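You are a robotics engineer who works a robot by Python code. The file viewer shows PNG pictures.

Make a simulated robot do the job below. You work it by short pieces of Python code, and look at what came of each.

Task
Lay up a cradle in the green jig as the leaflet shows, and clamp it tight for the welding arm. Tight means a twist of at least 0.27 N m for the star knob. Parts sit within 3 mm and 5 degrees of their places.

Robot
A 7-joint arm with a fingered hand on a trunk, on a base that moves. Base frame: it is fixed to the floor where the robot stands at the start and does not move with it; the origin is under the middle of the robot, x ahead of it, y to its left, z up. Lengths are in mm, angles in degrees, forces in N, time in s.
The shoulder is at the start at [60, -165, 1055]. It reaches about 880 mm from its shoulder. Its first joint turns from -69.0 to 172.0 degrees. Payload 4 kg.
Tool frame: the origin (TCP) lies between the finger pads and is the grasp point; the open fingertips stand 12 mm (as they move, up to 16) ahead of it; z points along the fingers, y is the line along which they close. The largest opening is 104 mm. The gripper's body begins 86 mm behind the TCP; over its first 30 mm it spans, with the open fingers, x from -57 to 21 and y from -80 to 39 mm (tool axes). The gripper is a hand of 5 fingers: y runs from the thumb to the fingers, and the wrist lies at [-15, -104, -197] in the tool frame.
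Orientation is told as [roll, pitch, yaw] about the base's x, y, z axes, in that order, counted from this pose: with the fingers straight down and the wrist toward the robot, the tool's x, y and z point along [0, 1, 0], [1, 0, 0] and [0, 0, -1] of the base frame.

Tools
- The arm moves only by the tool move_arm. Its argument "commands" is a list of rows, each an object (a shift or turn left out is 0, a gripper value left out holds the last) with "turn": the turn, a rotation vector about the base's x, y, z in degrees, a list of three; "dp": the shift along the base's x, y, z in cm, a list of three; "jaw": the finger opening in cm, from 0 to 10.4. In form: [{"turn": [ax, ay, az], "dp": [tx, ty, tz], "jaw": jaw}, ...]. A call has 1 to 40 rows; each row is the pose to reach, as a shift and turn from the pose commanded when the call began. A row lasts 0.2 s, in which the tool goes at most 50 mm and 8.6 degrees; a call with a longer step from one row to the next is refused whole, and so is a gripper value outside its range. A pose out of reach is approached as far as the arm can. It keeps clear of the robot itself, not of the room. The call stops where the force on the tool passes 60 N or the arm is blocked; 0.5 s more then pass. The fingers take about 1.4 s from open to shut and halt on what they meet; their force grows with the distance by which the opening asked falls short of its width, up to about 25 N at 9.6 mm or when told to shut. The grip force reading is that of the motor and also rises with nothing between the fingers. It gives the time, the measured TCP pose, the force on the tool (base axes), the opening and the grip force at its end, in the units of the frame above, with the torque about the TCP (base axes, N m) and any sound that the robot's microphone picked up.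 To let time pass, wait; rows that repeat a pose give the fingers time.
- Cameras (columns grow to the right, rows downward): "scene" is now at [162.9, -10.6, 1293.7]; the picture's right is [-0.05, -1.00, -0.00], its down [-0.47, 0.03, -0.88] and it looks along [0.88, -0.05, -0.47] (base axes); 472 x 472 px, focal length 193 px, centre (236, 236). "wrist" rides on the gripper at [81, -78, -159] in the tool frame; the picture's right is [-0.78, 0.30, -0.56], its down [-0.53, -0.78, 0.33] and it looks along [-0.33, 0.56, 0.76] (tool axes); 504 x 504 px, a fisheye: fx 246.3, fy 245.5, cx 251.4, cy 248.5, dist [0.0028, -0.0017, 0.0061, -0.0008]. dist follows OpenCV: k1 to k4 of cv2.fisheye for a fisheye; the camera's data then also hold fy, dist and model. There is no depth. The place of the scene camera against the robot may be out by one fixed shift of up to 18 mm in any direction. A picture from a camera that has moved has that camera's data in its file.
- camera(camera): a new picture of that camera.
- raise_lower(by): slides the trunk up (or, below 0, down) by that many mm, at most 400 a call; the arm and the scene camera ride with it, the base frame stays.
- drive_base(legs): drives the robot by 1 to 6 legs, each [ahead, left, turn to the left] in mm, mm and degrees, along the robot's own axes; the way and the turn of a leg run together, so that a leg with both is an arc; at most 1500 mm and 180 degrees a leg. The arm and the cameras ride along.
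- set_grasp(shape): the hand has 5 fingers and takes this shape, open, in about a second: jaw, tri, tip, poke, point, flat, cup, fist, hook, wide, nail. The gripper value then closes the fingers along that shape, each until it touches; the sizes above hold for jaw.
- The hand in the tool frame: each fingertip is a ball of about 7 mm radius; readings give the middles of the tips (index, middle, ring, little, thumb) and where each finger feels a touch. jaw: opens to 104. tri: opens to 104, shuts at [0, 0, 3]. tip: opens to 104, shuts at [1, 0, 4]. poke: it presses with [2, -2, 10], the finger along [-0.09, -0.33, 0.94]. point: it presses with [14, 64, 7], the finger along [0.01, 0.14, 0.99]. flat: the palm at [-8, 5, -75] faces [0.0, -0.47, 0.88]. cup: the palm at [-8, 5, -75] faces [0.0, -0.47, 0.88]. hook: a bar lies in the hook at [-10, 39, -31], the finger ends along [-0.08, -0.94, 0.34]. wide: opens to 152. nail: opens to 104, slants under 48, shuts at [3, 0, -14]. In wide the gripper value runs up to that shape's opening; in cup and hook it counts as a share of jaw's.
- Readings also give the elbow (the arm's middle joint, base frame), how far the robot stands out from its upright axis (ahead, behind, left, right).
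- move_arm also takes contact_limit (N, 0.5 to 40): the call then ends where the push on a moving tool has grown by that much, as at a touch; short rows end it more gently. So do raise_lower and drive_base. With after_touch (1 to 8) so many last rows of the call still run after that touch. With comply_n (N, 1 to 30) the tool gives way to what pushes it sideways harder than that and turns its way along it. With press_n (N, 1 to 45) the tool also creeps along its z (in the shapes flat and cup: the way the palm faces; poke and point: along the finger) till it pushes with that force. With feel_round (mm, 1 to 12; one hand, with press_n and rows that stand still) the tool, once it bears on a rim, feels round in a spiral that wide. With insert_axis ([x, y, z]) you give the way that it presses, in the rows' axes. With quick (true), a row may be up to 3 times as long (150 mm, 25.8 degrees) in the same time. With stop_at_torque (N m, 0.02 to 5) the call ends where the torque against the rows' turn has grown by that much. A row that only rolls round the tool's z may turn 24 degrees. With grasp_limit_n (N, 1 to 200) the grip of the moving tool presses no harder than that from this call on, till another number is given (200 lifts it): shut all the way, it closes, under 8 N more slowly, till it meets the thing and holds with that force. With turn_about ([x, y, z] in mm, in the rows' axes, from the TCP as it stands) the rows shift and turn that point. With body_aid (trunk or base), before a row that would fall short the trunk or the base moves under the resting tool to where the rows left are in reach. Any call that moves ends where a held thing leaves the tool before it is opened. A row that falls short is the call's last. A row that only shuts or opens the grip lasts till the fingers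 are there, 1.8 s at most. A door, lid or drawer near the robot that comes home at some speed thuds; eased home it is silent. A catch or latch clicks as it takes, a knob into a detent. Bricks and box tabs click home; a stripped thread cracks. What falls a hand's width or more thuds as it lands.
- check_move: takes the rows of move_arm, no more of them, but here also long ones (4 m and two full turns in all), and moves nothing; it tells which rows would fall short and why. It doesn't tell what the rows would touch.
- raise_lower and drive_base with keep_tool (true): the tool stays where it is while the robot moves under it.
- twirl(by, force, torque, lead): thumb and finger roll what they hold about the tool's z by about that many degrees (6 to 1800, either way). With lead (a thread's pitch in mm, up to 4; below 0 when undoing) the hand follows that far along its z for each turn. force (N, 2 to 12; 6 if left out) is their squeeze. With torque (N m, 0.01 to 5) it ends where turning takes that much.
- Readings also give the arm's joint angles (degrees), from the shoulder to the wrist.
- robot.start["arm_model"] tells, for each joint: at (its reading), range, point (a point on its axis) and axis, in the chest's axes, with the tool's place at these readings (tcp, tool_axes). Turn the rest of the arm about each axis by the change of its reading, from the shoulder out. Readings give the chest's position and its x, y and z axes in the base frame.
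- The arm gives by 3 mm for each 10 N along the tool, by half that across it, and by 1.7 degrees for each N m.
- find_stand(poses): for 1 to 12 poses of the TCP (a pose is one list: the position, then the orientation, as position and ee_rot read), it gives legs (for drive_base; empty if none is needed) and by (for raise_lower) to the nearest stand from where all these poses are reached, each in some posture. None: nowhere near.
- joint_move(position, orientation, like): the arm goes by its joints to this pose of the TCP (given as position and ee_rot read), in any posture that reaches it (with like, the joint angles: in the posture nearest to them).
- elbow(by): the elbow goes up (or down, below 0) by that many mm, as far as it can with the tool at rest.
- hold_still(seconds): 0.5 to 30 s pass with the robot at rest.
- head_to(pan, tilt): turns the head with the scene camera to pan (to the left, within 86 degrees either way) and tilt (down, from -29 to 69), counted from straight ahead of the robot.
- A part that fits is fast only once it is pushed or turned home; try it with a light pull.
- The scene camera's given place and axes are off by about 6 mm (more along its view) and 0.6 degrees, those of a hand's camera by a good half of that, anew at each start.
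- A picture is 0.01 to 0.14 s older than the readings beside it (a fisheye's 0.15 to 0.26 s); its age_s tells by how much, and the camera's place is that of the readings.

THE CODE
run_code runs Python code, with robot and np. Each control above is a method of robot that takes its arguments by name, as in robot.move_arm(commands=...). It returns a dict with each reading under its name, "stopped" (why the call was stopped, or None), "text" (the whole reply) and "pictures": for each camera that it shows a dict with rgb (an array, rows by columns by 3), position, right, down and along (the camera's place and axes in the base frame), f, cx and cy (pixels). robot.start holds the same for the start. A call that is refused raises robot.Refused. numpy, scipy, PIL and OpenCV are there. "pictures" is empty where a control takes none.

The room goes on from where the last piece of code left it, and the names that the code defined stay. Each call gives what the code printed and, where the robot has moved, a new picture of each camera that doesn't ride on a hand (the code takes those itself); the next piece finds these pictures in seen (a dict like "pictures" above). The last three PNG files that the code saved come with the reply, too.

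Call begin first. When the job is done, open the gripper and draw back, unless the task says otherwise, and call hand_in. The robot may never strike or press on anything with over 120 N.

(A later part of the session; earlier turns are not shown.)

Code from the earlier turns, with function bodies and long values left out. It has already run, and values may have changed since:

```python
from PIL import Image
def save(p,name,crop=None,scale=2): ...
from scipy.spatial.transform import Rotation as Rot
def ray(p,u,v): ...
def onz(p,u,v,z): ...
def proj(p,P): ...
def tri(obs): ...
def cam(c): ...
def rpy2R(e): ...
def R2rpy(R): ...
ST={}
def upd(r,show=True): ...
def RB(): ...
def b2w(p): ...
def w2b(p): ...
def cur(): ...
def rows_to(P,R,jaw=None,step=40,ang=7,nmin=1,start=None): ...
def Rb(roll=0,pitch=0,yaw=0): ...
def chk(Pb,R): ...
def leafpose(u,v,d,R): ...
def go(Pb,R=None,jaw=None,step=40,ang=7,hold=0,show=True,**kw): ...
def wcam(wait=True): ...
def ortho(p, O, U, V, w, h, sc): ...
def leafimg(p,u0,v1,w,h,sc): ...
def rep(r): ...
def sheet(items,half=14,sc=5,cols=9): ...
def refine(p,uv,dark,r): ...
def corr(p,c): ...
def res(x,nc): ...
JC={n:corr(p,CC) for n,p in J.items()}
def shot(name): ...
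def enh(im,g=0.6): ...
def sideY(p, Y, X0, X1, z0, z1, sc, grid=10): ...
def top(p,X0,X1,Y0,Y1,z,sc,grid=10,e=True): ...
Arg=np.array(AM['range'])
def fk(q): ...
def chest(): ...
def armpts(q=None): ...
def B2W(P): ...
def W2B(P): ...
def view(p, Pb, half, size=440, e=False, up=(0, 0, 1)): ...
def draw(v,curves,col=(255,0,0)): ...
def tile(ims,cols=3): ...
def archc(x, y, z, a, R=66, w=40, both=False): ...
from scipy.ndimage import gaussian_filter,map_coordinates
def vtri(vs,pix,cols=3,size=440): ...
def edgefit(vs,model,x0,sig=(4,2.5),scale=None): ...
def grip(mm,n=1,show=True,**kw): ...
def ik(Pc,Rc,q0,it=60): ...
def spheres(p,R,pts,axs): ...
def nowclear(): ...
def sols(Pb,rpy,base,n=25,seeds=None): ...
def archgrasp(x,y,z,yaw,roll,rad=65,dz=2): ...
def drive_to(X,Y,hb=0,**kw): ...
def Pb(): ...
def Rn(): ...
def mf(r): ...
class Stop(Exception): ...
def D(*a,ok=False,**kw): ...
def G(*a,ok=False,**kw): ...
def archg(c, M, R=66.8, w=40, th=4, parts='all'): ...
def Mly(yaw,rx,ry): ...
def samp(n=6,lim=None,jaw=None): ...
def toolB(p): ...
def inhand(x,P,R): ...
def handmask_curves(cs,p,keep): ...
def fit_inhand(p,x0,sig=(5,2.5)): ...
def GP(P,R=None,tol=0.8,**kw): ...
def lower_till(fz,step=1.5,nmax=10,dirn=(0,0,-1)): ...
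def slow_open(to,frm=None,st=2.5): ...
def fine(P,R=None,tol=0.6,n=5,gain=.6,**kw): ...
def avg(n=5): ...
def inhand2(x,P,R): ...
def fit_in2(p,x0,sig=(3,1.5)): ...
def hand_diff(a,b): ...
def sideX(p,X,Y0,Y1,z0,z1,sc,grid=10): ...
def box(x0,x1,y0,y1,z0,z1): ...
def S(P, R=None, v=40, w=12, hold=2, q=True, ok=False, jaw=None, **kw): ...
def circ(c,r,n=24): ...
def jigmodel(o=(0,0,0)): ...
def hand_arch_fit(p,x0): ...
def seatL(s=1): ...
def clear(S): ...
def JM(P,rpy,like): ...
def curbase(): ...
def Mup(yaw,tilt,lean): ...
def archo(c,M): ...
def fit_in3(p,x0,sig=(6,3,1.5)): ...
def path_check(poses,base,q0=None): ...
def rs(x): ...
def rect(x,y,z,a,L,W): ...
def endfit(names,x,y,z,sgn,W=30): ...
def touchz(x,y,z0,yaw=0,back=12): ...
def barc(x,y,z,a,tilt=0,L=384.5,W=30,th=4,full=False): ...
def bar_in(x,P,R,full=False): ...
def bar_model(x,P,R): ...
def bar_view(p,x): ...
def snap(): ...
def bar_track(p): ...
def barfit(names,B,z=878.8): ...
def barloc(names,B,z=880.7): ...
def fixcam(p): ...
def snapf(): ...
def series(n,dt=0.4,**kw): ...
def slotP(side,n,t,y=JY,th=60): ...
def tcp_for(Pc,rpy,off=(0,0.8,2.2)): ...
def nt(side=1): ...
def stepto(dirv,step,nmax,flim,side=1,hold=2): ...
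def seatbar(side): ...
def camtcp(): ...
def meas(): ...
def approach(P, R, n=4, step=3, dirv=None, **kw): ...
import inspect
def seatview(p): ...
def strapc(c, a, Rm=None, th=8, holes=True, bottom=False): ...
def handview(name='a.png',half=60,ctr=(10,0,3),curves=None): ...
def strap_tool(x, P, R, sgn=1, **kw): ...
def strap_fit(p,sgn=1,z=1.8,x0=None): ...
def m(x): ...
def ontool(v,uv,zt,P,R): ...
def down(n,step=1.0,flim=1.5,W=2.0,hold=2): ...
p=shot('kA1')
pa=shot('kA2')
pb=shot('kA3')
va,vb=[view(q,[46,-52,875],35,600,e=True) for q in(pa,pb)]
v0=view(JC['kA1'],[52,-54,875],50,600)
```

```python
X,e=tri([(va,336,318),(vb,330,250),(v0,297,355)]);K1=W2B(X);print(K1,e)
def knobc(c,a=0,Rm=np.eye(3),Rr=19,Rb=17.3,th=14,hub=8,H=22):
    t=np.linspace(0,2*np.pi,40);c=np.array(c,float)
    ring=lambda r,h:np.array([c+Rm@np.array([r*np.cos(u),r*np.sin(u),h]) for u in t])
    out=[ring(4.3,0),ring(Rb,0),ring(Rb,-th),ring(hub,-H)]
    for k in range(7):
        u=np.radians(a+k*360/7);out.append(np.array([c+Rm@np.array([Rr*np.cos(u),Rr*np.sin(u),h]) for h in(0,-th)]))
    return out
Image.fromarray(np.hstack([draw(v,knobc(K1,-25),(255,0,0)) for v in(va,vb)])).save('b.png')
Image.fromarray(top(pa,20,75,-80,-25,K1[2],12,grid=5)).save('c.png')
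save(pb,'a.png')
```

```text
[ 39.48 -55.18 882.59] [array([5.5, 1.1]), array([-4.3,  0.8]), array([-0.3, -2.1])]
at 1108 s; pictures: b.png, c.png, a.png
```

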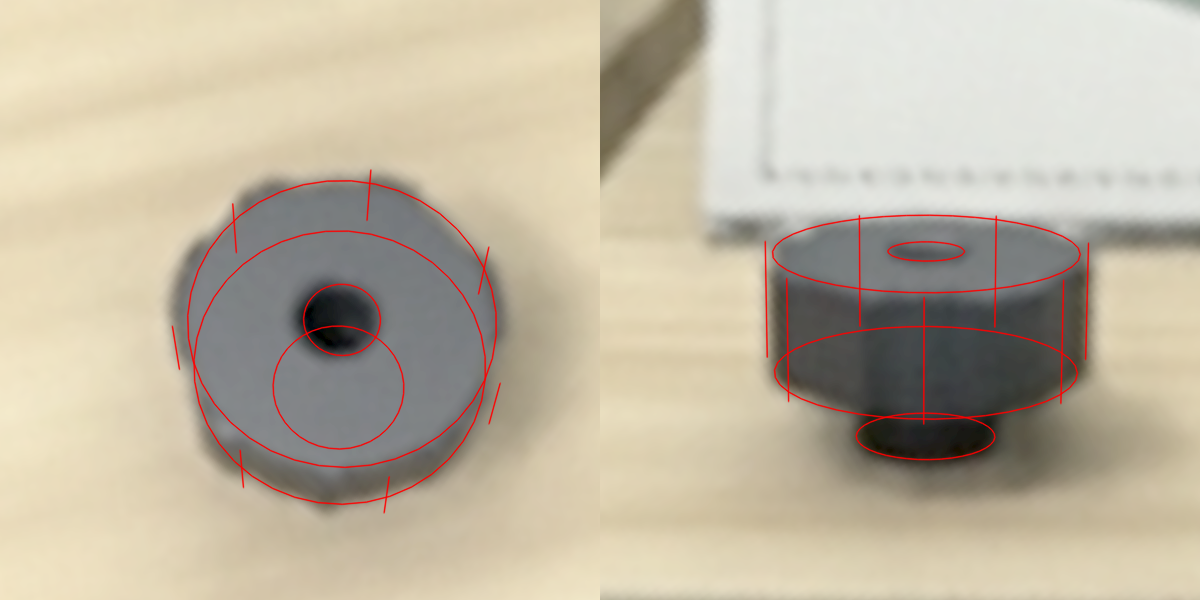

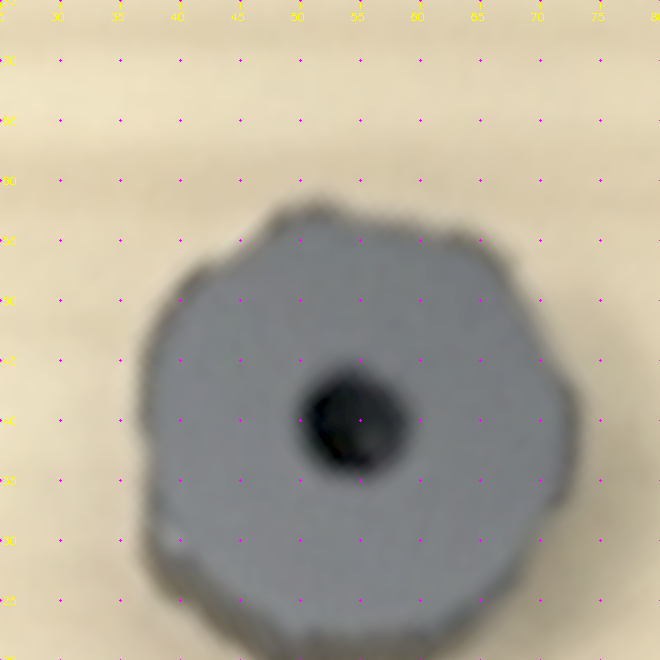

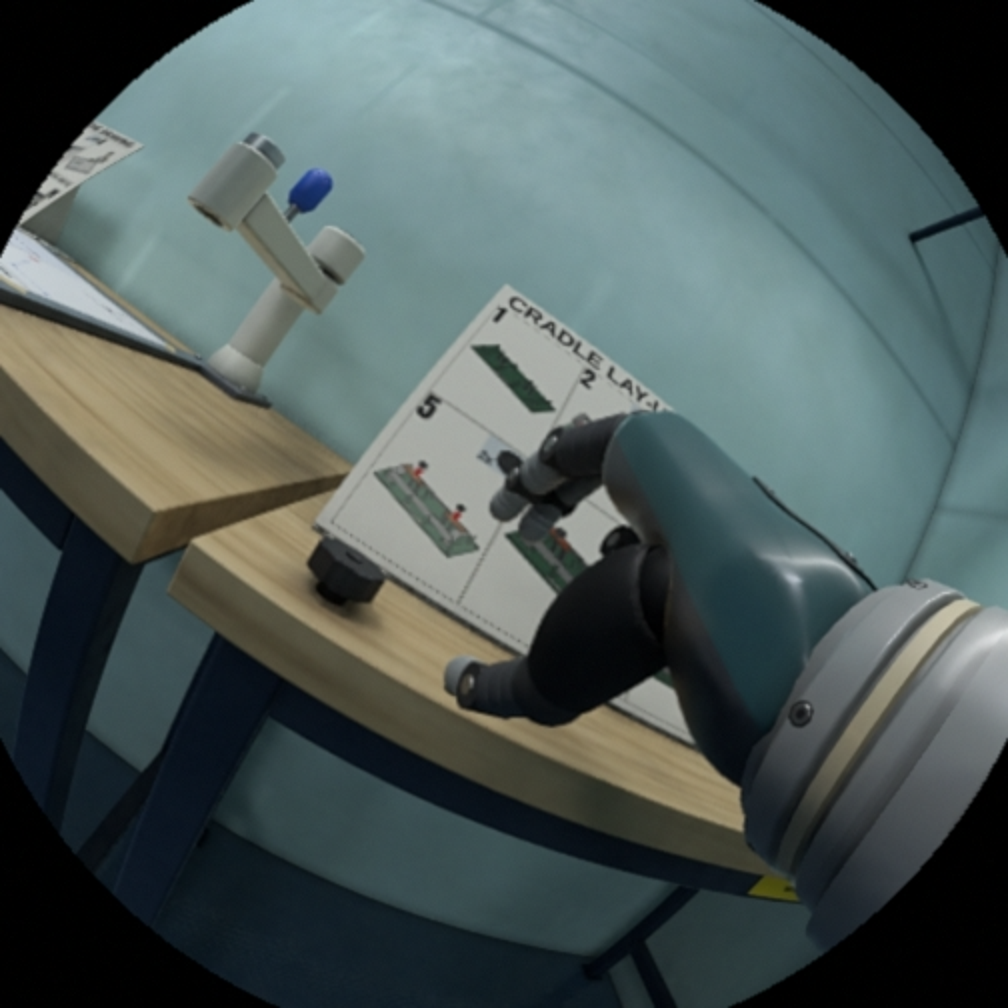

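```python
S([0,-100,960],[0,-30,10],v=60,w=20,q=False,hold=1)
S([38.8,-54.9,925],[0,0,12],v=60,w=20,jaw=52)
S([38.8,-54.9,900],[0,0,12],v=40,w=20,q=False)
p=snapf();P,R=toolB(p)
def knob_fit(p,ztop,x0=(0,0),half=32):
    # top of the knob at tool z = ztop; returns the hole's centre in the tool frame
    P,R=toolB(p);v=view(p,P+R@[x0[0],x0[1],ztop],half,640,up=R[:,1],e=True)
    t=np.linspace(0,2*np.pi,40)
    ring=lambda x,r:np.array([P+R@np.array([x[0]+r*np.cos(u),x[1]+r*np.sin(u),ztop]) for u in t])
    g=gaussian_filter(v['rgb'].astype(float).mean(2),14);c=g[220:420,220:420];i,j=np.unravel_index(c.argmin(),c.shape)
    x=ontool(v,(j+220,i+220),ztop,P,R)[:2]
    x=edgefit([v],lambda x:[ring(x,4.4)],x,sig=(6,4))
    return x,draw(v,[ring(x,4.4),ring(x,18)],(255,0,0))
x,im=knob_fit(p,P[2]-882.6);print(x,P+R@[*x,0]);Image.fromarray(im).save('a.png')
```

```text
t 1110.7 stop None | Pb [  -0.5  -100.13  958.7 ] rpy [  0.  -30.2  10.1] F [-0.   0.9 -0.1] T [ 0.01  0.01 -0.01] open 57.8 ff 0.1 elb [-130. -462. 1036.]
t 1113.6 stop None | Pb [ 39.41 -56.49 925.  ] rpy [-0.1  0.  12.2] F [-0.   0.3  0.2] T [-0.   -0.01  0.  ] open 52.3 ff 0.1 elb [-104. -401. 1054.]
    ['mean force: [-0.1, 0.44, -0.27]']
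    q [52.4, 28.7, -59.7, 101.3, 23.8, -91.6, 67.7] {'leaf': 146, 'back': 565, 'right': 743, 'table': 129, 'jig': 219}
t 1115.1 stop None | Pb [ 37.74 -53.05 901.1 ] rpy [ 0.   0.1 11.7] F [ 0.3 -0.2 -0.2] T [ 0.01 -0.    0.01] open 52.3 ff 0.0 elb [-111. -400. 1042.]
    ['mean force: [0.48, 0.3, -0.23]']
[-2.16  1.05] [ 39.2  -54.96 901.1 ]
at 1115 s; pictures: scene, a.png
```

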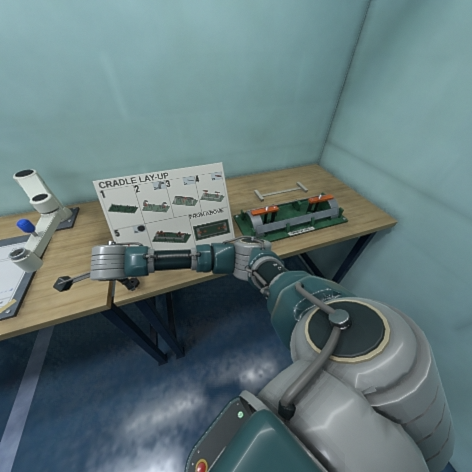

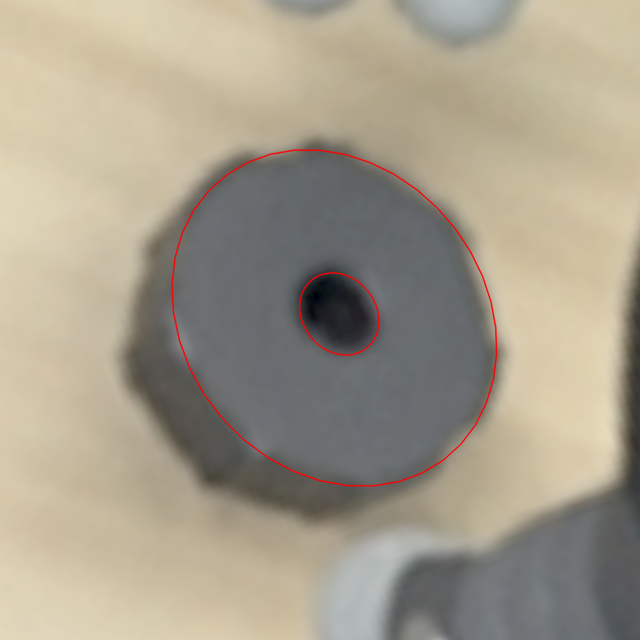

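```python
D(R@np.array([-1.8,-.1,21]),n=5,hold=3)
p=snapf();x,im=knob_fit(p,-3.3);print(x,Pb(),ST['fingertips']);Image.fromarray(im).save('a.png')
p=handview('b.png',half=45,ctr=(0,0,0))
```

```text
t 1116.8 stop None | Pb [ 38.87 -55.17 878.8 ] rpy [ 0.   0.1 11.7] F [-0.6 -0.2  0.6] T [-0.02 -0.04 -0.01] open 52.3 ff 0.0 elb [-117. -407. 1040.]
    ['mean force: [-0.33, -0.26, -0.17]']
[0.35 0.71] [ 38.87 -55.17 878.8 ] [[8.3, 32.8, 3.5], [-8.5, 32.6, 3.8], [-25.1, -7.1, -54.9], [-36.1, -7.3, -60.7], [0.0, -34.0, 2.7]]
at 1117 s; pictures: scene, a.png, b.png
```

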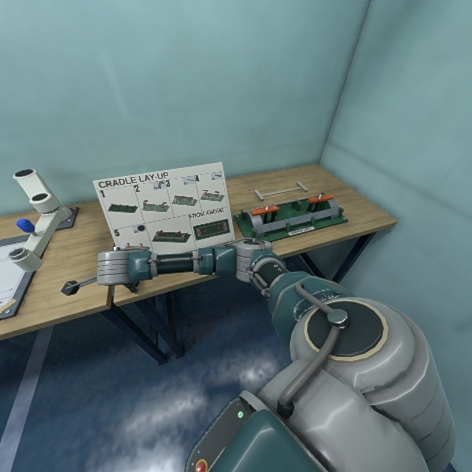

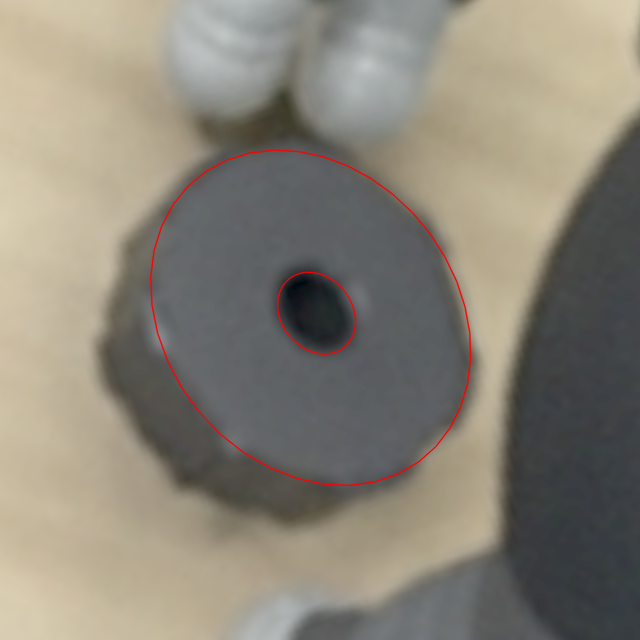

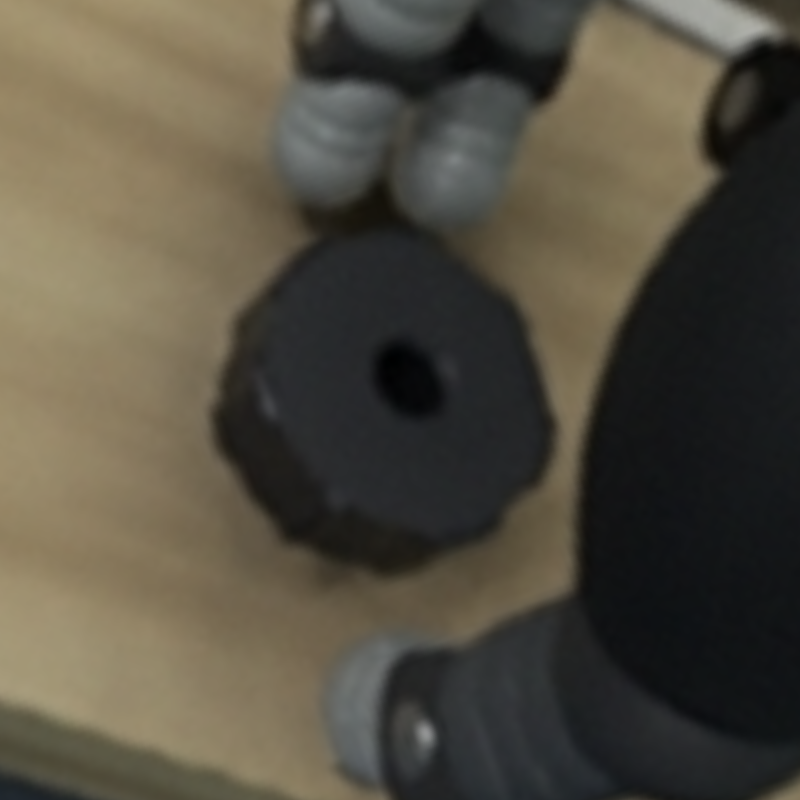

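```python
for j in(42,36,32.5,29,25):
    r=grip(j,2,show=False);print(j,r['opening'],r['finger_force'],mf(r).round(1),r.get('touch'))
avg(3)
p=snapf();x,im=knob_fit(p,-3.3);print(x);Image.fromarray(im).save('a.png')
p=handview('b.png',half=45,ctr=(0,0,0))
```

```text
42 41.6 0.1 [-0.2  0.2 -0.2] None
36 36.9 0.1 [0.5 0.  0. ] None
32.5 31.7 2.5 [-0.1  0.   0.2] [[8.3, 18.6, 4.1], [-7.5, 17.7, 3.6], None, None, [1.5, -17.9, 3.0]]
29 32.4 6.8 [-0.  -0.   0.6] [[8.2, 17.4, 3.7], [-6.1, 17.6, 3.5], None, None, [0.7, -17.9, 2.1]]
25 29.5 10.1 [-0.3  0.1  0.5] [[8.2, 17.4, 4.2], [-6.8, 16.3, 4.5], None, None, [1.1, -18.1, 2.3]]
1123.7 op 29.9 touch [[7.7, 18.2, 3.8], [-7.1, 17.3, 4.0], [1.4, -18.2, 2.6]] tips [[9.5, 22.9, 3.6], [-8.4, 22.0, 3.8], [0.2, -23.0, 3.1]]
[0.68 0.72]
at 1124 s; pictures: scene, a.png, b.png
```

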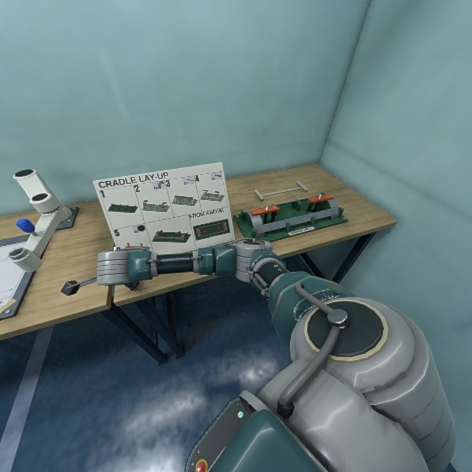

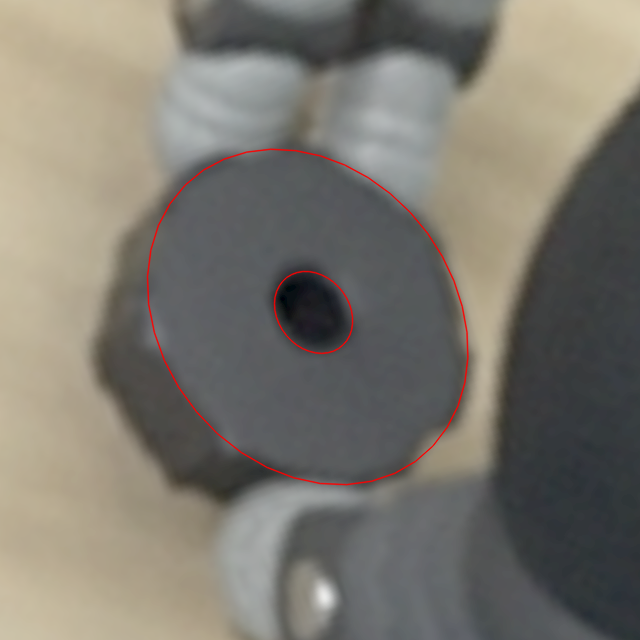

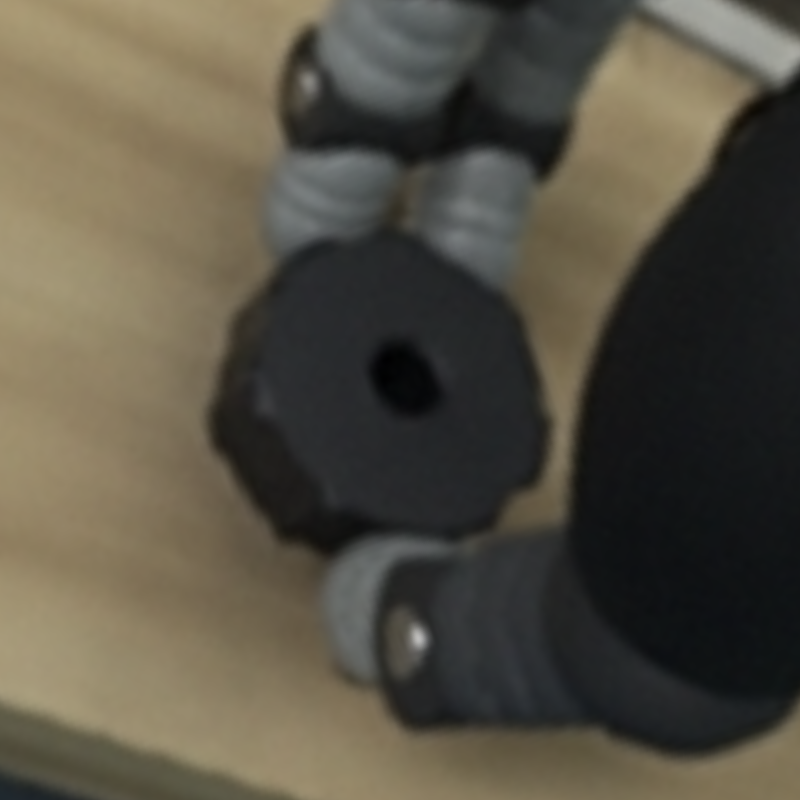

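```python
def yaw_range(P,base,y0=20,q0=(55,55,-55,105,55,-75,40),lo=-100,hi=170,st=10):
    X,Y,h,zc=base;C=Rot.from_euler('z',h,degrees=True).as_matrix();c=np.array([X,Y,zc]);out={}
    for sg in(1,-1):
        q=np.array(q0,float)
        for y in np.arange(y0,hi if sg>0 else lo,sg*st):
            q,ok=ik(C.T@(np.array(P)-c),C.T@rpy2R([0,0,y]),q,it=100)
            p,R,pts,axs=fk(q);cl=clear(spheres(C@p+c,C@R,pts@C.T+c,axs@C.T));mg=np.minimum(q-Arg[:,0],Arg[:,1]-q).min()
            if not ok or mg<6 or min(cl.values())<45: break
            out[y]=(q.round(),cl,mg)
    return out
print(Arg)
zc=curbase()[3]
for nm,P in(('L',[165.7,-589.8,980]),('R',[165.7,-847.4,980])):
    for base in [(-400,-450,0,zc),(-400,-550,10,zc),(-350,-450,0,zc),(-420,-500,20,zc),(-350,-550,0,zc),(-400,-580,0,zc),(-400,-400,-10,zc),(-330,-500,-10,zc)]:
        o=yaw_range(P,base)
        if o: print(nm,base[:3],min(o),max(o),o[min(o)][0],o[max(o)][0],o[max(o)][1])
```

```text
[[ -66.  170.]
 [ -23.  147.]
 [-147.  147.]
 [   2.  144.]
 [-164.  164.]
 [-115.  115.]
 [-172.  172.]]
L (-400, -450, 0) -30 130 [  57.   38.  -58.  109.   31. -103.   80.] [  71.   31.  -61.   61.  104. -105.  -99.] {'leaf': 131, 'back': 312, 'right': 369, 'table': 183, 'jig': 85}
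L (-400, -550, 10) -20 140 [  57.   39.  -59.  112.   31. -105.   82.] [  70.   34.  -62.   66.  105. -104.  -96.] {'leaf': 125, 'back': 297, 'right': 320, 'table': 183, 'jig': 85}
L (-350, -450, 0) -30 140 [  54.   42.  -58.  119.   31. -108.   85.] [  68.   36.  -62.   74.  106. -107.  -99.] {'leaf': 125, 'back': 298, 'right': 343, 'table': 183, 'jig': 85}
L (-420, -500, 20) -30 140 [  51.   57.  -52.  115.   36. -104.   90.] [  64.   51.  -54.   69.  106. -107. -100.] {'leaf': 125, 'back': 299, 'right': 345, 'table': 183, 'jig': 85}
L (-350, -550, 0) -10 150 [  57.   32.  -63.  118.   31. -102.   75.] [  72.   23.  -67.   70.  106. -107. -100.] {'leaf': 118, 'back': 287, 'right': 313, 'table': 183, 'jig': 85}
L (-400, -580, 0) -20 140 [  61.   22.  -64.  103.   27. -105.   79.] [  74.   15.  -66.   54.  103. -104.  -99.] {'leaf': 125, 'back': 298, 'right': 331, 'table': 183, 'jig': 85}
L (-400, -400, -10) -40 120 [  60.   29.  -60.  101.   28. -105.   81.] [  73.   22.  -62.   52.  102. -104.  -99.] {'leaf': 137, 'back': 329, 'right': 408, 'table': 183, 'jig': 85}
L (-330, -500, -10) -20 140 [  57.   26.  -65.  117.   28. -106.   77.] [  71.   20.  -68.   72.  106. -105.  -95.] {'leaf': 125, 'back': 297, 'right': 321, 'table': 183, 'jig': 85}
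R (-400, -450, 0) -80 100 [  58.   54.  -53.   90.   35. -108.   99.] [  71.   47.  -53.   37.  100. -107. -108.] {'leaf': 401, 'back': 363, 'right': 183, 'table': 183, 'jig': 85}
R (-400, -550, 10) -60 110 [  49.   66.  -49.  107.   39. -105.   98.] [  59.   60.  -48.   63.  107. -103.  -98.] {'leaf': 397, 'back': 347, 'right': 186, 'table': 183, 'jig': 85}
R (-350, -450, 0) -70 100 [  50.   65.  -50.  105.   39. -104.   97.] [  61.   58.  -49.   58.  106. -104. -100.] {'leaf': 401, 'back': 367, 'right': 183, 'table': 183, 'jig': 85}
R (-420, -500, 20) -80 110 [  34.   77.  -34.   99.   45. -107.  110.] [  59.   73.  -54.   52.  114. -104. -110.] {'leaf': 397, 'back': 349, 'right': 190, 'table': 183, 'jig': 85}
R (-350, -550, 0) -50 120 [  50.   60.  -52.  115.   37. -103.   90.] [  63.   52.  -53.   68.  106. -108. -102.] {'leaf': 392, 'back': 330, 'right': 174, 'table': 183, 'jig': 85}
R (-400, -580, 0) -50 120 [  56.   50.  -54.  105.   33. -104.   87.] [  69.   41.  -57.   55.  102. -108. -105.] {'leaf': 392, 'back': 331, 'right': 188, 'table': 183, 'jig': 85}
R (-400, -400, -10) -90 80 [  66.   40.  -58.   74.   31. -108.   98.] [  79.   33.  -56.   18.   96. -100. -104.] {'leaf': 408, 'back': 394, 'right': 180, 'table': 183, 'jig': 85}
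R (-330, -500, -10) -60 110 [  55.   50.  -55.  109.   34. -106.   90.] [  67.   44.  -56.   63.  104. -106. -100.] {'leaf': 397, 'back': 348, 'right': 191, 'table': 183, 'jig': 85}
at 1124 s; pictures: none, as the robot has not moved
```

```python
print(ST['trunk travel left (down, up)'])
for nm,P in(('L',[165.7,-589.8,980]),('R',[165.7,-847.4,980])):
  for z_ in(1320,1400):
    for base in [(-380,-450,0,z_),(-380,-550,10,z_),(-330,-480,0,z_)]:
        o=yaw_range(P,base,lo=-150,hi=220)
        if o: print(nm,base,min(o),max(o),o[min(o)][0],o[max(o)][0],o[min(o)][1],o[max(o)][1])
```

```text
[-728.0, 182.0]
L (-380, -450, 0, 1320) -40 150 [  45.   34.  -57.  106.   18. -104.   89.] [  68.   28.  -72.   56.  101. -106. -121.] {'leaf': 80, 'back': 421, 'right': 351, 'table': 183, 'jig': 85} {'leaf': 118, 'back': 294, 'right': 390, 'table': 183, 'jig': 85}
L (-380, -550, 10, 1320) -30 170 [  45.   35.  -59.  109.   18. -105.   91.] [  69.   28.  -75.   60.  101. -108. -126.] {'leaf': 99, 'back': 443, 'right': 300, 'table': 183, 'jig': 85} {'leaf': 101, 'back': 282, 'right': 356, 'table': 183, 'jig': 85}
L (-330, -480, 0, 1320) -30 170 [  41.   36.  -59.  117.   17. -104.   86.] [  68.   28.  -77.   70.  101. -108. -126.] {'leaf': 99, 'back': 443, 'right': 312, 'table': 183, 'jig': 85} {'leaf': 101, 'back': 281, 'right': 356, 'table': 183, 'jig': 85}
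L (-380, -450, 0, 1400) -50 190 [  35.   27.  -53.   95.    7. -101.   94.] [  69.   16.  -89.   42.   91. -107. -162.] {'leaf': 61, 'back': 399, 'right': 389, 'table': 183, 'jig': 85} {'leaf': 61, 'back': 290, 'right': 459, 'table': 183, 'jig': 85}
L (-380, -550, 10, 1400) -50 210 [  36.   25.  -54.   95.    6. -108.  102.] [  70.   18.  -93.   52.   90. -107. -164.] {'leaf': 61, 'back': 399, 'right': 351, 'table': 183, 'jig': 85} {'leaf': 45, 'back': 294, 'right': 414, 'table': 183, 'jig': 85}
L (-330, -480, 0, 1400) -50 210 [  31.   26.  -55.  104.    3. -108.   97.] [  70.   20.  -95.   65.   89. -106. -162.] {'leaf': 61, 'back': 399, 'right': 366, 'table': 183, 'jig': 85} {'leaf': 46, 'back': 294, 'right': 404, 'table': 183, 'jig': 85}
R (-380, -450, 0, 1320) -90 120 [  47.   51.  -51.   86.   30. -106.  110.] [  69.   40.  -61.   25.   96. -109. -135.] {'leaf': 265, 'back': 322, 'right': 276, 'table': 183, 'jig': 85} {'leaf': 392, 'back': 327, 'right': 197, 'table': 183, 'jig': 85}
R (-380, -550, 10, 1320) -70 140 [  38.   61.  -49.  104.   33. -104.  110.] [  58.   54.  -57.   55.  100. -109. -129.] {'leaf': 267, 'back': 357, 'right': 177, 'table': 183, 'jig': 85} {'leaf': 379, 'back': 309, 'right': 192, 'table': 183, 'jig': 85}
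R (-330, -480, 0, 1320) -80 130 [  39.   58.  -49.  103.   31. -106.  111.] [  59.   52.  -58.   56.  100. -108. -127.] {'leaf': 276, 'back': 339, 'right': 221, 'table': 183, 'jig': 85} {'leaf': 386, 'back': 320, 'right': 193, 'table': 183, 'jig': 85}
R (-380, -450, 0, 1400) -110 100 [  44.   40.  -47.   68.   25. -107.  123.] [  61.   39.  -60.   19.  103.  -94. -126.] {'leaf': 253, 'back': 298, 'right': 325, 'table': 183, 'jig': 85} {'leaf': 401, 'back': 356, 'right': 185, 'table': 183, 'jig': 85}
R (-380, -550, 10, 1400) -90 170 [  31.   48.  -42.   89.   25. -108.  122.] [  60.   44.  -72.   45.   90. -108. -161.] {'leaf': 269, 'back': 322, 'right': 226, 'table': 183, 'jig': 85} {'leaf': 343, 'back': 293, 'right': 212, 'table': 183, 'jig': 85}
R (-330, -480, 0, 1400) -90 170 [  32.   48.  -45.   92.   23. -105.  116.] [  61.   41.  -75.   46.   86. -108. -166.] {'leaf': 267, 'back': 322, 'right': 256, 'table': 183, 'jig': 85} {'leaf': 342, 'back': 294, 'right': 212, 'table': 183, 'jig': 85}
at 1124 s; pictures: none, as the robot has not moved
```

```python
r=grip(22,2,show=False);print(r['opening'],r['finger_force'])
r=D([0,0,4],n=2,hold=2,show=False);print(mf(r),r['opening'],r['finger_force'])
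r=D([0,0,12],n=2,hold=3,show=False);print(mf(r),r['opening'],r['finger_force'])
avg(3)
pk0=p
p=snapf();x,im=knob_fit(p,-3.3);print(x);Image.fromarray(np.hstack([knob_fit(pk0,-3.3)[1],im])).save('a.png')
```

```text
29.7 14.5
[ 0.36 -0.38 -0.03] 29.6 13.6
[-0.06 -0.12 -0.48] 29.6 14.0
1127.3 op 29.6 touch [[7.7, 18.3, 3.9], [-7.3, 16.4, 3.1], [1.2, -18.1, 2.5]] tips [[9.5, 22.9, 3.6], [-8.0, 22.6, 3.0], [0.2, -23.0, 3.1]]
[0.91 0.49]
at 1127 s; pictures: scene, a.png
```

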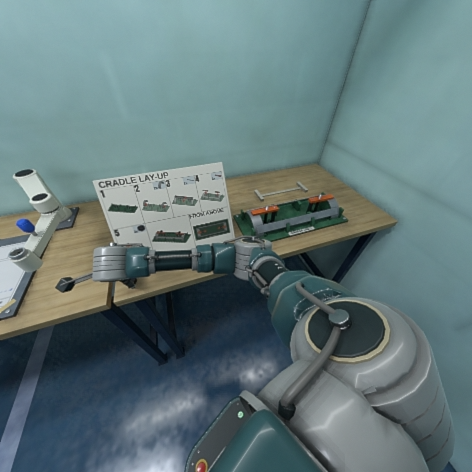

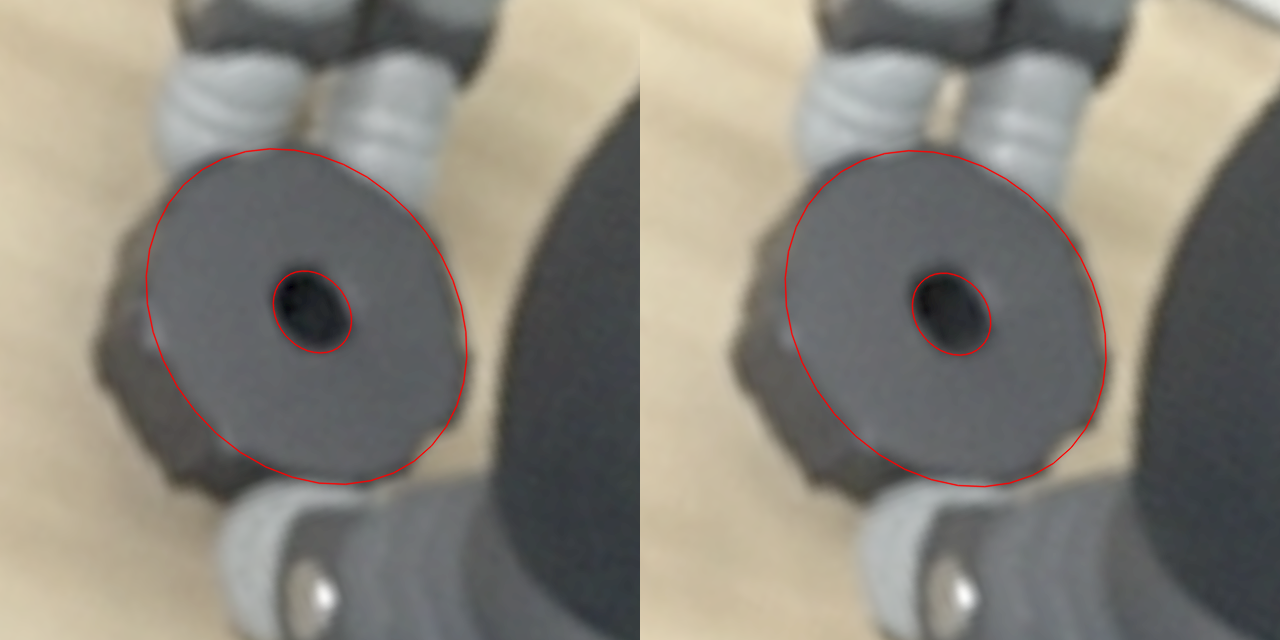

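```python
S([35,-90,930],[0,0,14],v=70,hold=1,q=False)
S([30,-290,930],[0,0,25],v=90,hold=1)
r=upd(robot.raise_lower(by=150),False);rep(r)
drive_to(-380,-540,8)
p=snapf();x,im=knob_fit(p,-3.3);print(x,Pb(),R2rpy(Rn()));Image.fromarray(im).save('a.png')
b=curbase();print(b)
path_check([([165.7,-620,1020],[0,0,20]),([165.7,-600,1020],[0,0,80]),([165.7,-590,1000],[0,0,130]),([165.7,-590,990],[0,0,160]),([165.7,-590,980],[0,0,80]),([165.7,-590,980],[0,0,30]),([165.7,-590,980],[0,0,-20])],b)
```

```text
t 1129.2 stop None | Pb [ 33.68 -91.97 931.2 ] rpy [ 0.1  0.1 13.9] F [-0.4  0.2 -0.2] T [ 0.01 -0.02 -0.02] open 29.6 ff 13.8 elb [-111. -441. 1056.]
    ['touch: [[7.6, 18.8, 3.3], [-7.1, 16.8, 2.9], -, -, [1.4, -18.0, 3.7]]']
t 1133.2 stop None | Pb [  31.9  -288.32  929.3 ] rpy [ 0.1 -0.1 25.3] F [ 0.7 -0.8 -0.2] T [-0.01  0.03 -0.04] open 29.6 ff 14.4 elb [-191. -636. 1152.]
    ['touch: [[7.8, 19.5, 3.6], [-6.0, 17.6, 4.6], -, -, [1.6, -18.3, 3.9]]']
    q [35.4, 74.3, -49.0, 122.5, 44.0, -60.9, 52.0] {'leaf': 150, 'back': 567, 'right': 508, 'table': 134, 'jig': 209}
t 1135.7 stop None | Pb [  30.23 -288.65 1079.1 ] rpy [ 0.3 -0.1 25.3] F [0.5 0.5 0.4] T [0.01 0.01 0.01] open 29.6 ff 13.9 elb [-190. -634. 1306.]
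    ['touch: [[8.0, 18.8, 4.5], [-6.1, 18.0, 5.4], -, -, [0.2, -18.0, 2.8]]']
t 1139.9 stop None | Pb [ 133.48 -739.65 1078.9 ] rpy [ 0.1 -0.2  7.7] F [-1.1 -0.3  0. ] T [0.02 0.01 0.02] open 30.0 ff 14.7 elb [ -182. -1003.  1309.]
    ['touch: [[7.7, 17.9, 4.8], [-7.1, 16.8, 3.0], -, -, [0.9, -17.7, 3.0]]']
base in bench [-383.52 -537.87    0.  ] 7.699999999999999 chest z 1379.5 {'leaf': 311, 'back': 471, 'right': 137, 'table': 283, 'jig': 205}
[0.95 0.84] [ 133.48 -739.65 1078.9 ] [ 0.1 -0.2  7.7]
(np.float64(-383.51671938305054), np.float64(-537.8730574714284), 7.699999999999999, 1379.5)
[165.7, -620, 1020] [0, 0, 20] True [ 40.  52. -56. 110.  37. -62.  42.] [-119. -927. 1219.] {'leaf': 195, 'back': 434, 'right': 215, 'table': 223, 'jig': 131}
[165.7, -600, 1020] [0, 0, 80] True [ 55.  51. -68.  91.  94. -56. -45.] [ -79. -914. 1255.] {'leaf': 173, 'back': 389, 'right': 228, 'table': 223, 'jig': 126}
[165.7, -590, 1000] [0, 0, 130] True [ 62.  35. -71.  65. 105. -86. -98.] [ -22. -831. 1248.] {'leaf': 134, 'back': 312, 'right': 311, 'table': 203, 'jig': 104}
[165.7, -590, 990] [0, 0, 160] True [  66.   25.  -77.   53.  101. -101. -125.] [   2. -776. 1255.] {'leaf': 113, 'back': 287, 'right': 366, 'table': 193, 'jig': 95}
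[165.7, -590, 980] [0, 0, 80] True [ 54.  48. -71.  87.  94. -51. -47.] [ -74. -902. 1243.] {'leaf': 157, 'back': 390, 'right': 240, 'table': 183, 'jig': 85}
[165.7, -590, 980] [0, 0, 30] True [ 49.  51. -72. 104.  40. -50.  39.] [ -95. -916. 1234.] {'leaf': 162, 'back': 429, 'right': 226, 'table': 183, 'jig': 85}
[165.7, -590, 980] [0, 0, -20] True [ 42.  37. -64. 105.  16. -89.  85.] [ -84. -854. 1177.] {'leaf': 118, 'back': 444, 'right': 288, 'table': 183, 'jig': 85}
at 1140 s; pictures: scene, a.png
```

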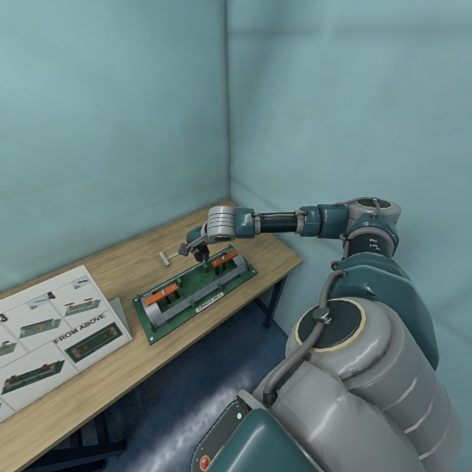

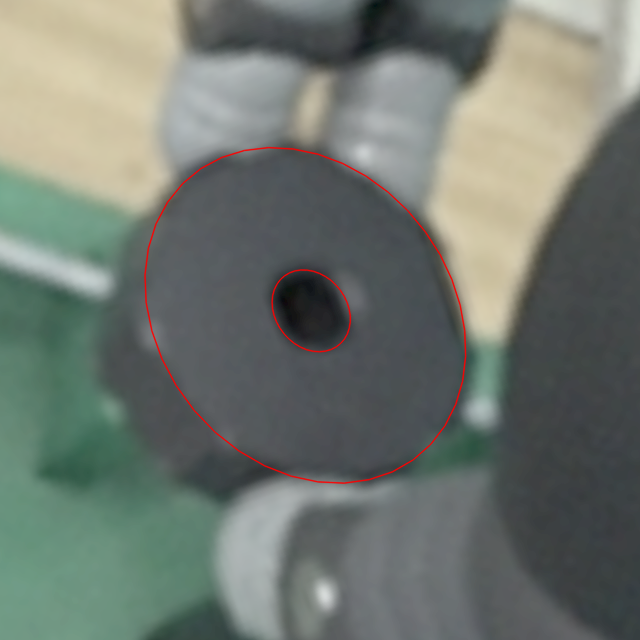

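```python
SL_=np.array([165.7,-589.8,967.5])
S([165.7,-620,1030],[0,0,70],v=90,w=30,hold=1)
Rt=rpy2R([0,0,150]);Pt=SL_-Rt@np.array([32,-12,24])
S(Pt+[0,0,15],Rt,v=60,w=30,hold=1)
S(Pt,Rt,v=40,hold=3,q=False)
p=snapf();x,im=knob_fit(p,-3.3);print(x)
P,R=toolB(p);v=view(p,P+R@[20,-8,15],40,1000,up=R[:,1],e=True)
Image.fromarray(v['rgb']).save('b.png')
Image.fromarray(draw(v,knobc(P+R@[*x,-3.3])+jigmodel((0,0,2.5)),(0,255,255))).save('a.png')
```

```text
t 1143.8 stop None | Pb [ 167.01 -620.75 1030.6 ] rpy [ 0.2 -0.1 70. ] F [-0.9 -0.5 -1.1] T [ 0.03 -0.02  0.04] open 30.0 ff 14.1 elb [ -99. -932. 1245.]
    ['touch: [[7.8, 18.0, 4.0], [-7.1, 16.8, 3.5], -, -, [0.6, -18.7, 3.4]]']
    q [47.7, 53.8, -58.0, 97.1, 84.6, -56.0, -31.6] {'leaf': 195, 'back': 404, 'right': 210, 'table': 235, 'jig': 143}
t 1148.2 stop None | Pb [ 171.13 -555.61 1006.2 ] rpy [ -0.3   0.1 150. ] F [-0.1 -0.2 -0.3] T [ 0.01 -0.04 -0.03] open 30.1 ff 13.9 elb [   4. -772. 1244.]
    ['touch: [[6.7, 19.2, 4.0], [-6.5, 17.1, 4.0], -, -, [0.6, -17.6, 2.7]]']
    q [63.2, 24.0, -68.5, 57.6, 98.4, -98.6, -111.2] {'leaf': 85, 'back': 286, 'right': 370, 'table': 211, 'jig': 116}
t 1149.7 stop None | Pb [ 171.06 -557.58  991.4 ] rpy [  0.2   0.  149.9] F [-0.4  0.2 -0.2] T [ 0.   -0.03  0.01] open 30.1 ff 14.3 elb [   1. -770. 1238.]
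    ['mean force: [-0.07, -0.04, -0.46]', 'touch: [[7.0, 19.3, 3.6], [-6.6, 16.6, 4.2], -, -, [1.2, -18.0, 3.2]]']
[0.12 1.06]
at 1150 s; pictures: scene, b.png, a.png
```

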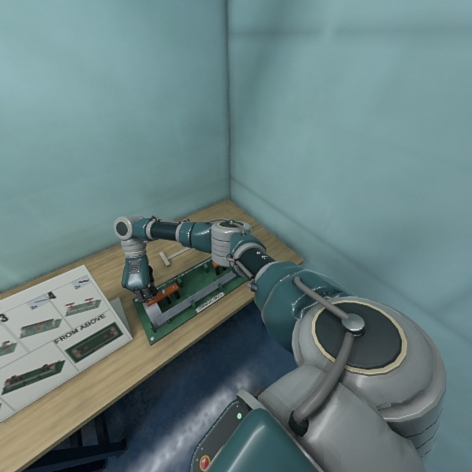

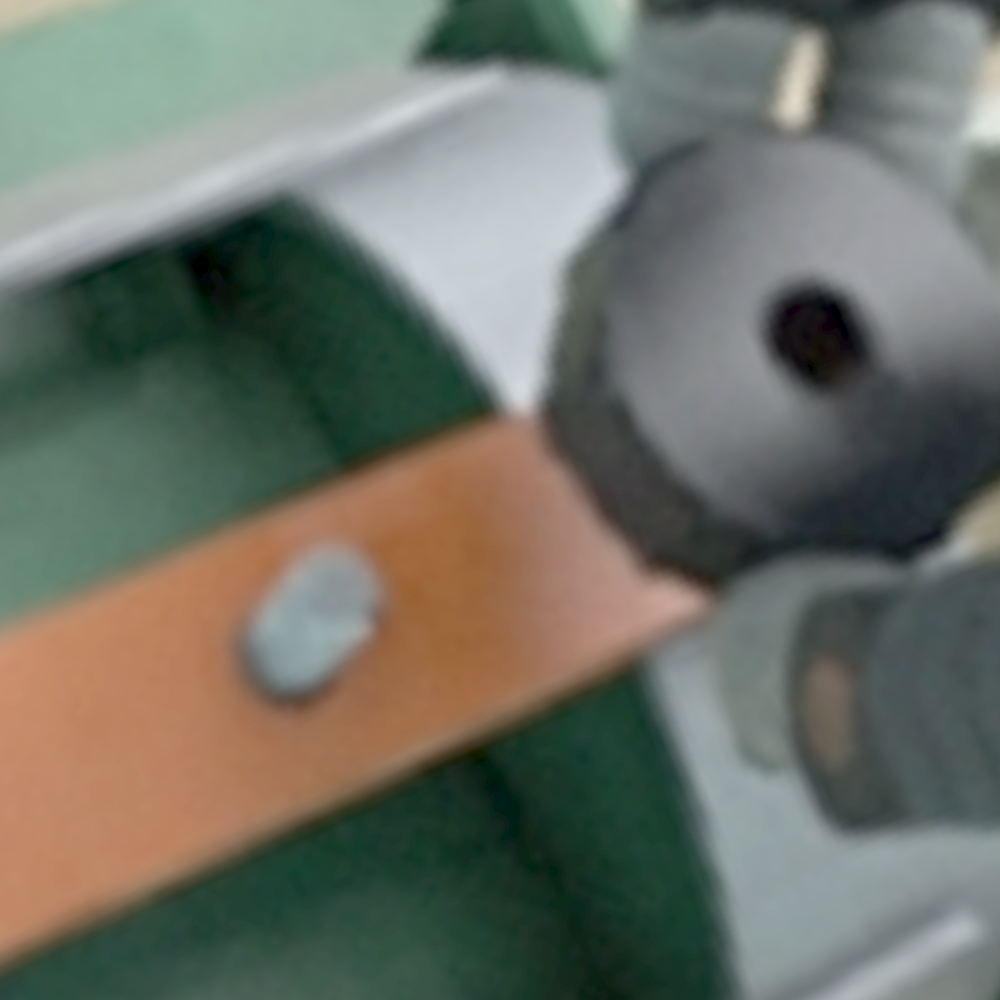

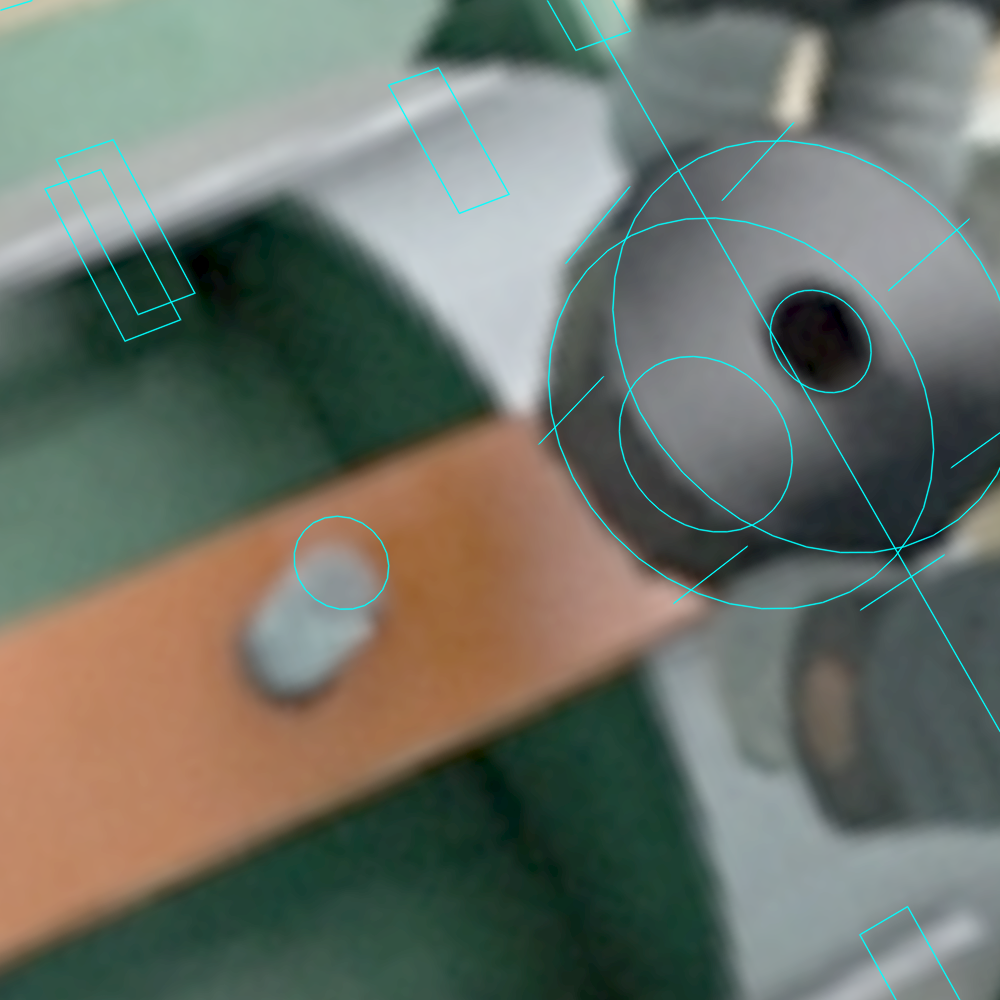

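```python
st_t=ontool(v,(337,588),24,P,R);h_t=ontool(v,(819,337),-3.5,P,R);print(st_t,h_t,ontool(v,(290,652),40.5,P,R))
d=R@(st_t-h_t);d[2]=0;print(d)
D(d,n=6,hold=3)
print(down(14,1.0,1.5,W=0.3))
p=snapf();x,im=knob_fit(p,-3.3);print(x,ST['touch']);Image.fromarray(im).save('a.png')
```

```text
[ 30.79 -13.79  24.  ] [ 0.35  1.25 -3.5 ] [ 30.3  -14.25  40.5 ]
[ -2.3  -33.96   0.  ]
t 1151.5 stop None | Pb [ 168.11 -590.45  991.  ] rpy [  0.1   0.  150. ] F [ 0.8  0.2 -0.2] T [ 0.01 -0.    0.  ] open 29.4 ff 13.0 elb [  -7. -792. 1239.]
    ['mean force: [0.19, -0.03, -0.64]', 'touch: [[7.3, 18.5, 3.7], [-6.6, 17.7, 3.1], -, -, [0.2, -17.5, 2.8]]']
   [ 168.4 -590.3  991.3] [0.3 0.  0. ] 29.4 13.2
   [ 169.2 -590.4  989.8] [-0.1  0.6 -0.3] 29.4 13.1
   [ 169.  -590.3  988.6] [-0.4 -0.1 -0.2] 29.4 13.1
   [ 169.  -591.3  988.9] [-0.   0.4 -0. ] 29.4 13.9
   [ 169.3 -590.5  987. ] [-0.3 -0.1  0.5] 29.4 13.9
   [ 168.4 -590.3  985.4] [-0.1 -0.5 -0.3] 29.4 13.5
   [ 168.  -590.8  985. ] [ 0.2  0.1 -0. ] 29.4 13.5
   [ 169.6 -591.2  984.1] [-0.1  0.5  0.8] 29.4 13.3
   [ 170.  -591.1  984. ] [-1.2  0.5  1.6] 29.8 14.3
True
[0.13 1.36] [[7.0, 19.8, 4.3], [-6.5, 17.6, 4.5], None, None, [1.0, -17.3, 3.3]]
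at 1158 s; pictures: scene, a.png
```

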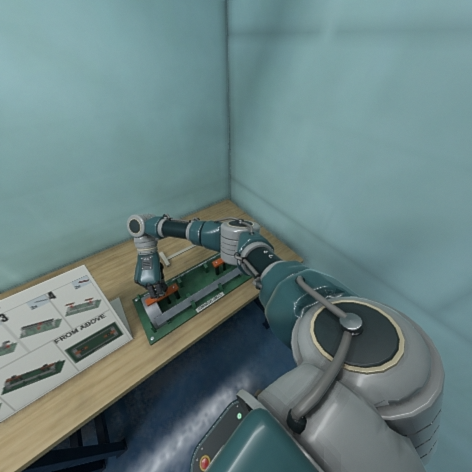

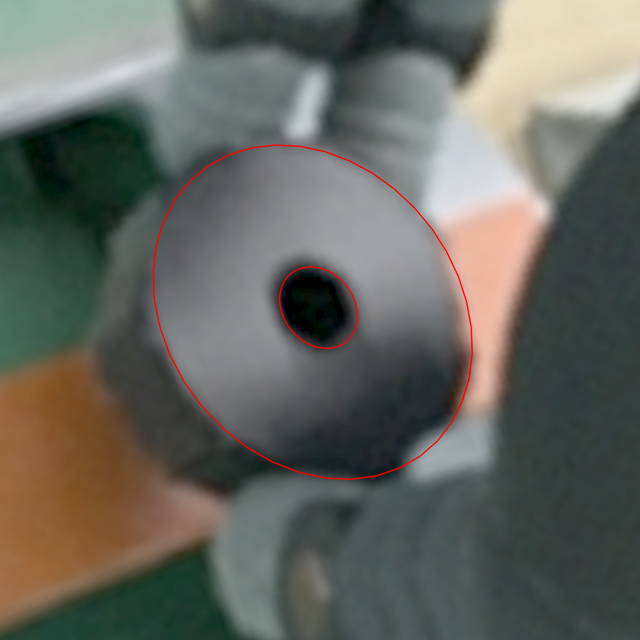

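```python
def fm(n=4):
    r=upd(robot.move_arm(commands=[{'dp':[0,0,0]}]*n),False)
    return mf(r)+[0,0,.35]
print(fm().round(1))
for d in([-.7,.3,0],[-.7,0,0],[-.7,0,0],[.7,0,0],[0,.8,0],[0,.8,0],[0,-1.6,0],[0,-.8,0],[0,-.8,0],[0,1.6,0]):
    r=D(d,n=1,hold=4,show=False);print(d,Pb().round(1),(mf(r)+[0,0,.35]).round(1),knob_fit(snapf(),-3.3)[0].round(1))
```

```text
[-0.8  0.5  1.6]
[-0.7, 0.3, 0] [ 167.9 -590.3  981.1] [0.2 0.6 0.3] [0.4 1.4]
[-0.7, 0, 0] [ 167.2 -589.6  983.2] [1.8 0.2 0.1] [0.8 1.2]
[-0.7, 0, 0] [ 167.2 -589.6  983.2] [ 1.8 -0.1 -0.1] [0.7 0.8]
[0.7, 0, 0] [ 167.2 -589.4  983.2] [ 1.7 -0.1  0. ] [0.7 1.1]
[0, 0.8, 0] [ 167.2 -588.6  983.5] [ 1.4 -0.3 -0.2] [-0.   0.8]
[0, 0.8, 0] [ 166.1 -587.6  984.4] [ 2.  -1.8  0.2] [0.  0.4]
[0, -1.6, 0] [ 166.3 -587.7  982.9] [ 2.2 -1.3  0.8] [0.  0.6]
[0, -0.8, 0] [ 167.5 -590.6  983.1] [ 0.9  0.1 -0.1] [0.1 1.2]
[0, -0.8, 0] [ 167.5 -590.6  983.2] [ 0.8  0.5 -0. ] [0.4 1.1]
[0, 1.6, 0] [ 167.5 -590.1  982.6] [0.9 0.2 0.1] [0.3 1.2]
at 1172 s; pictures: scene
```

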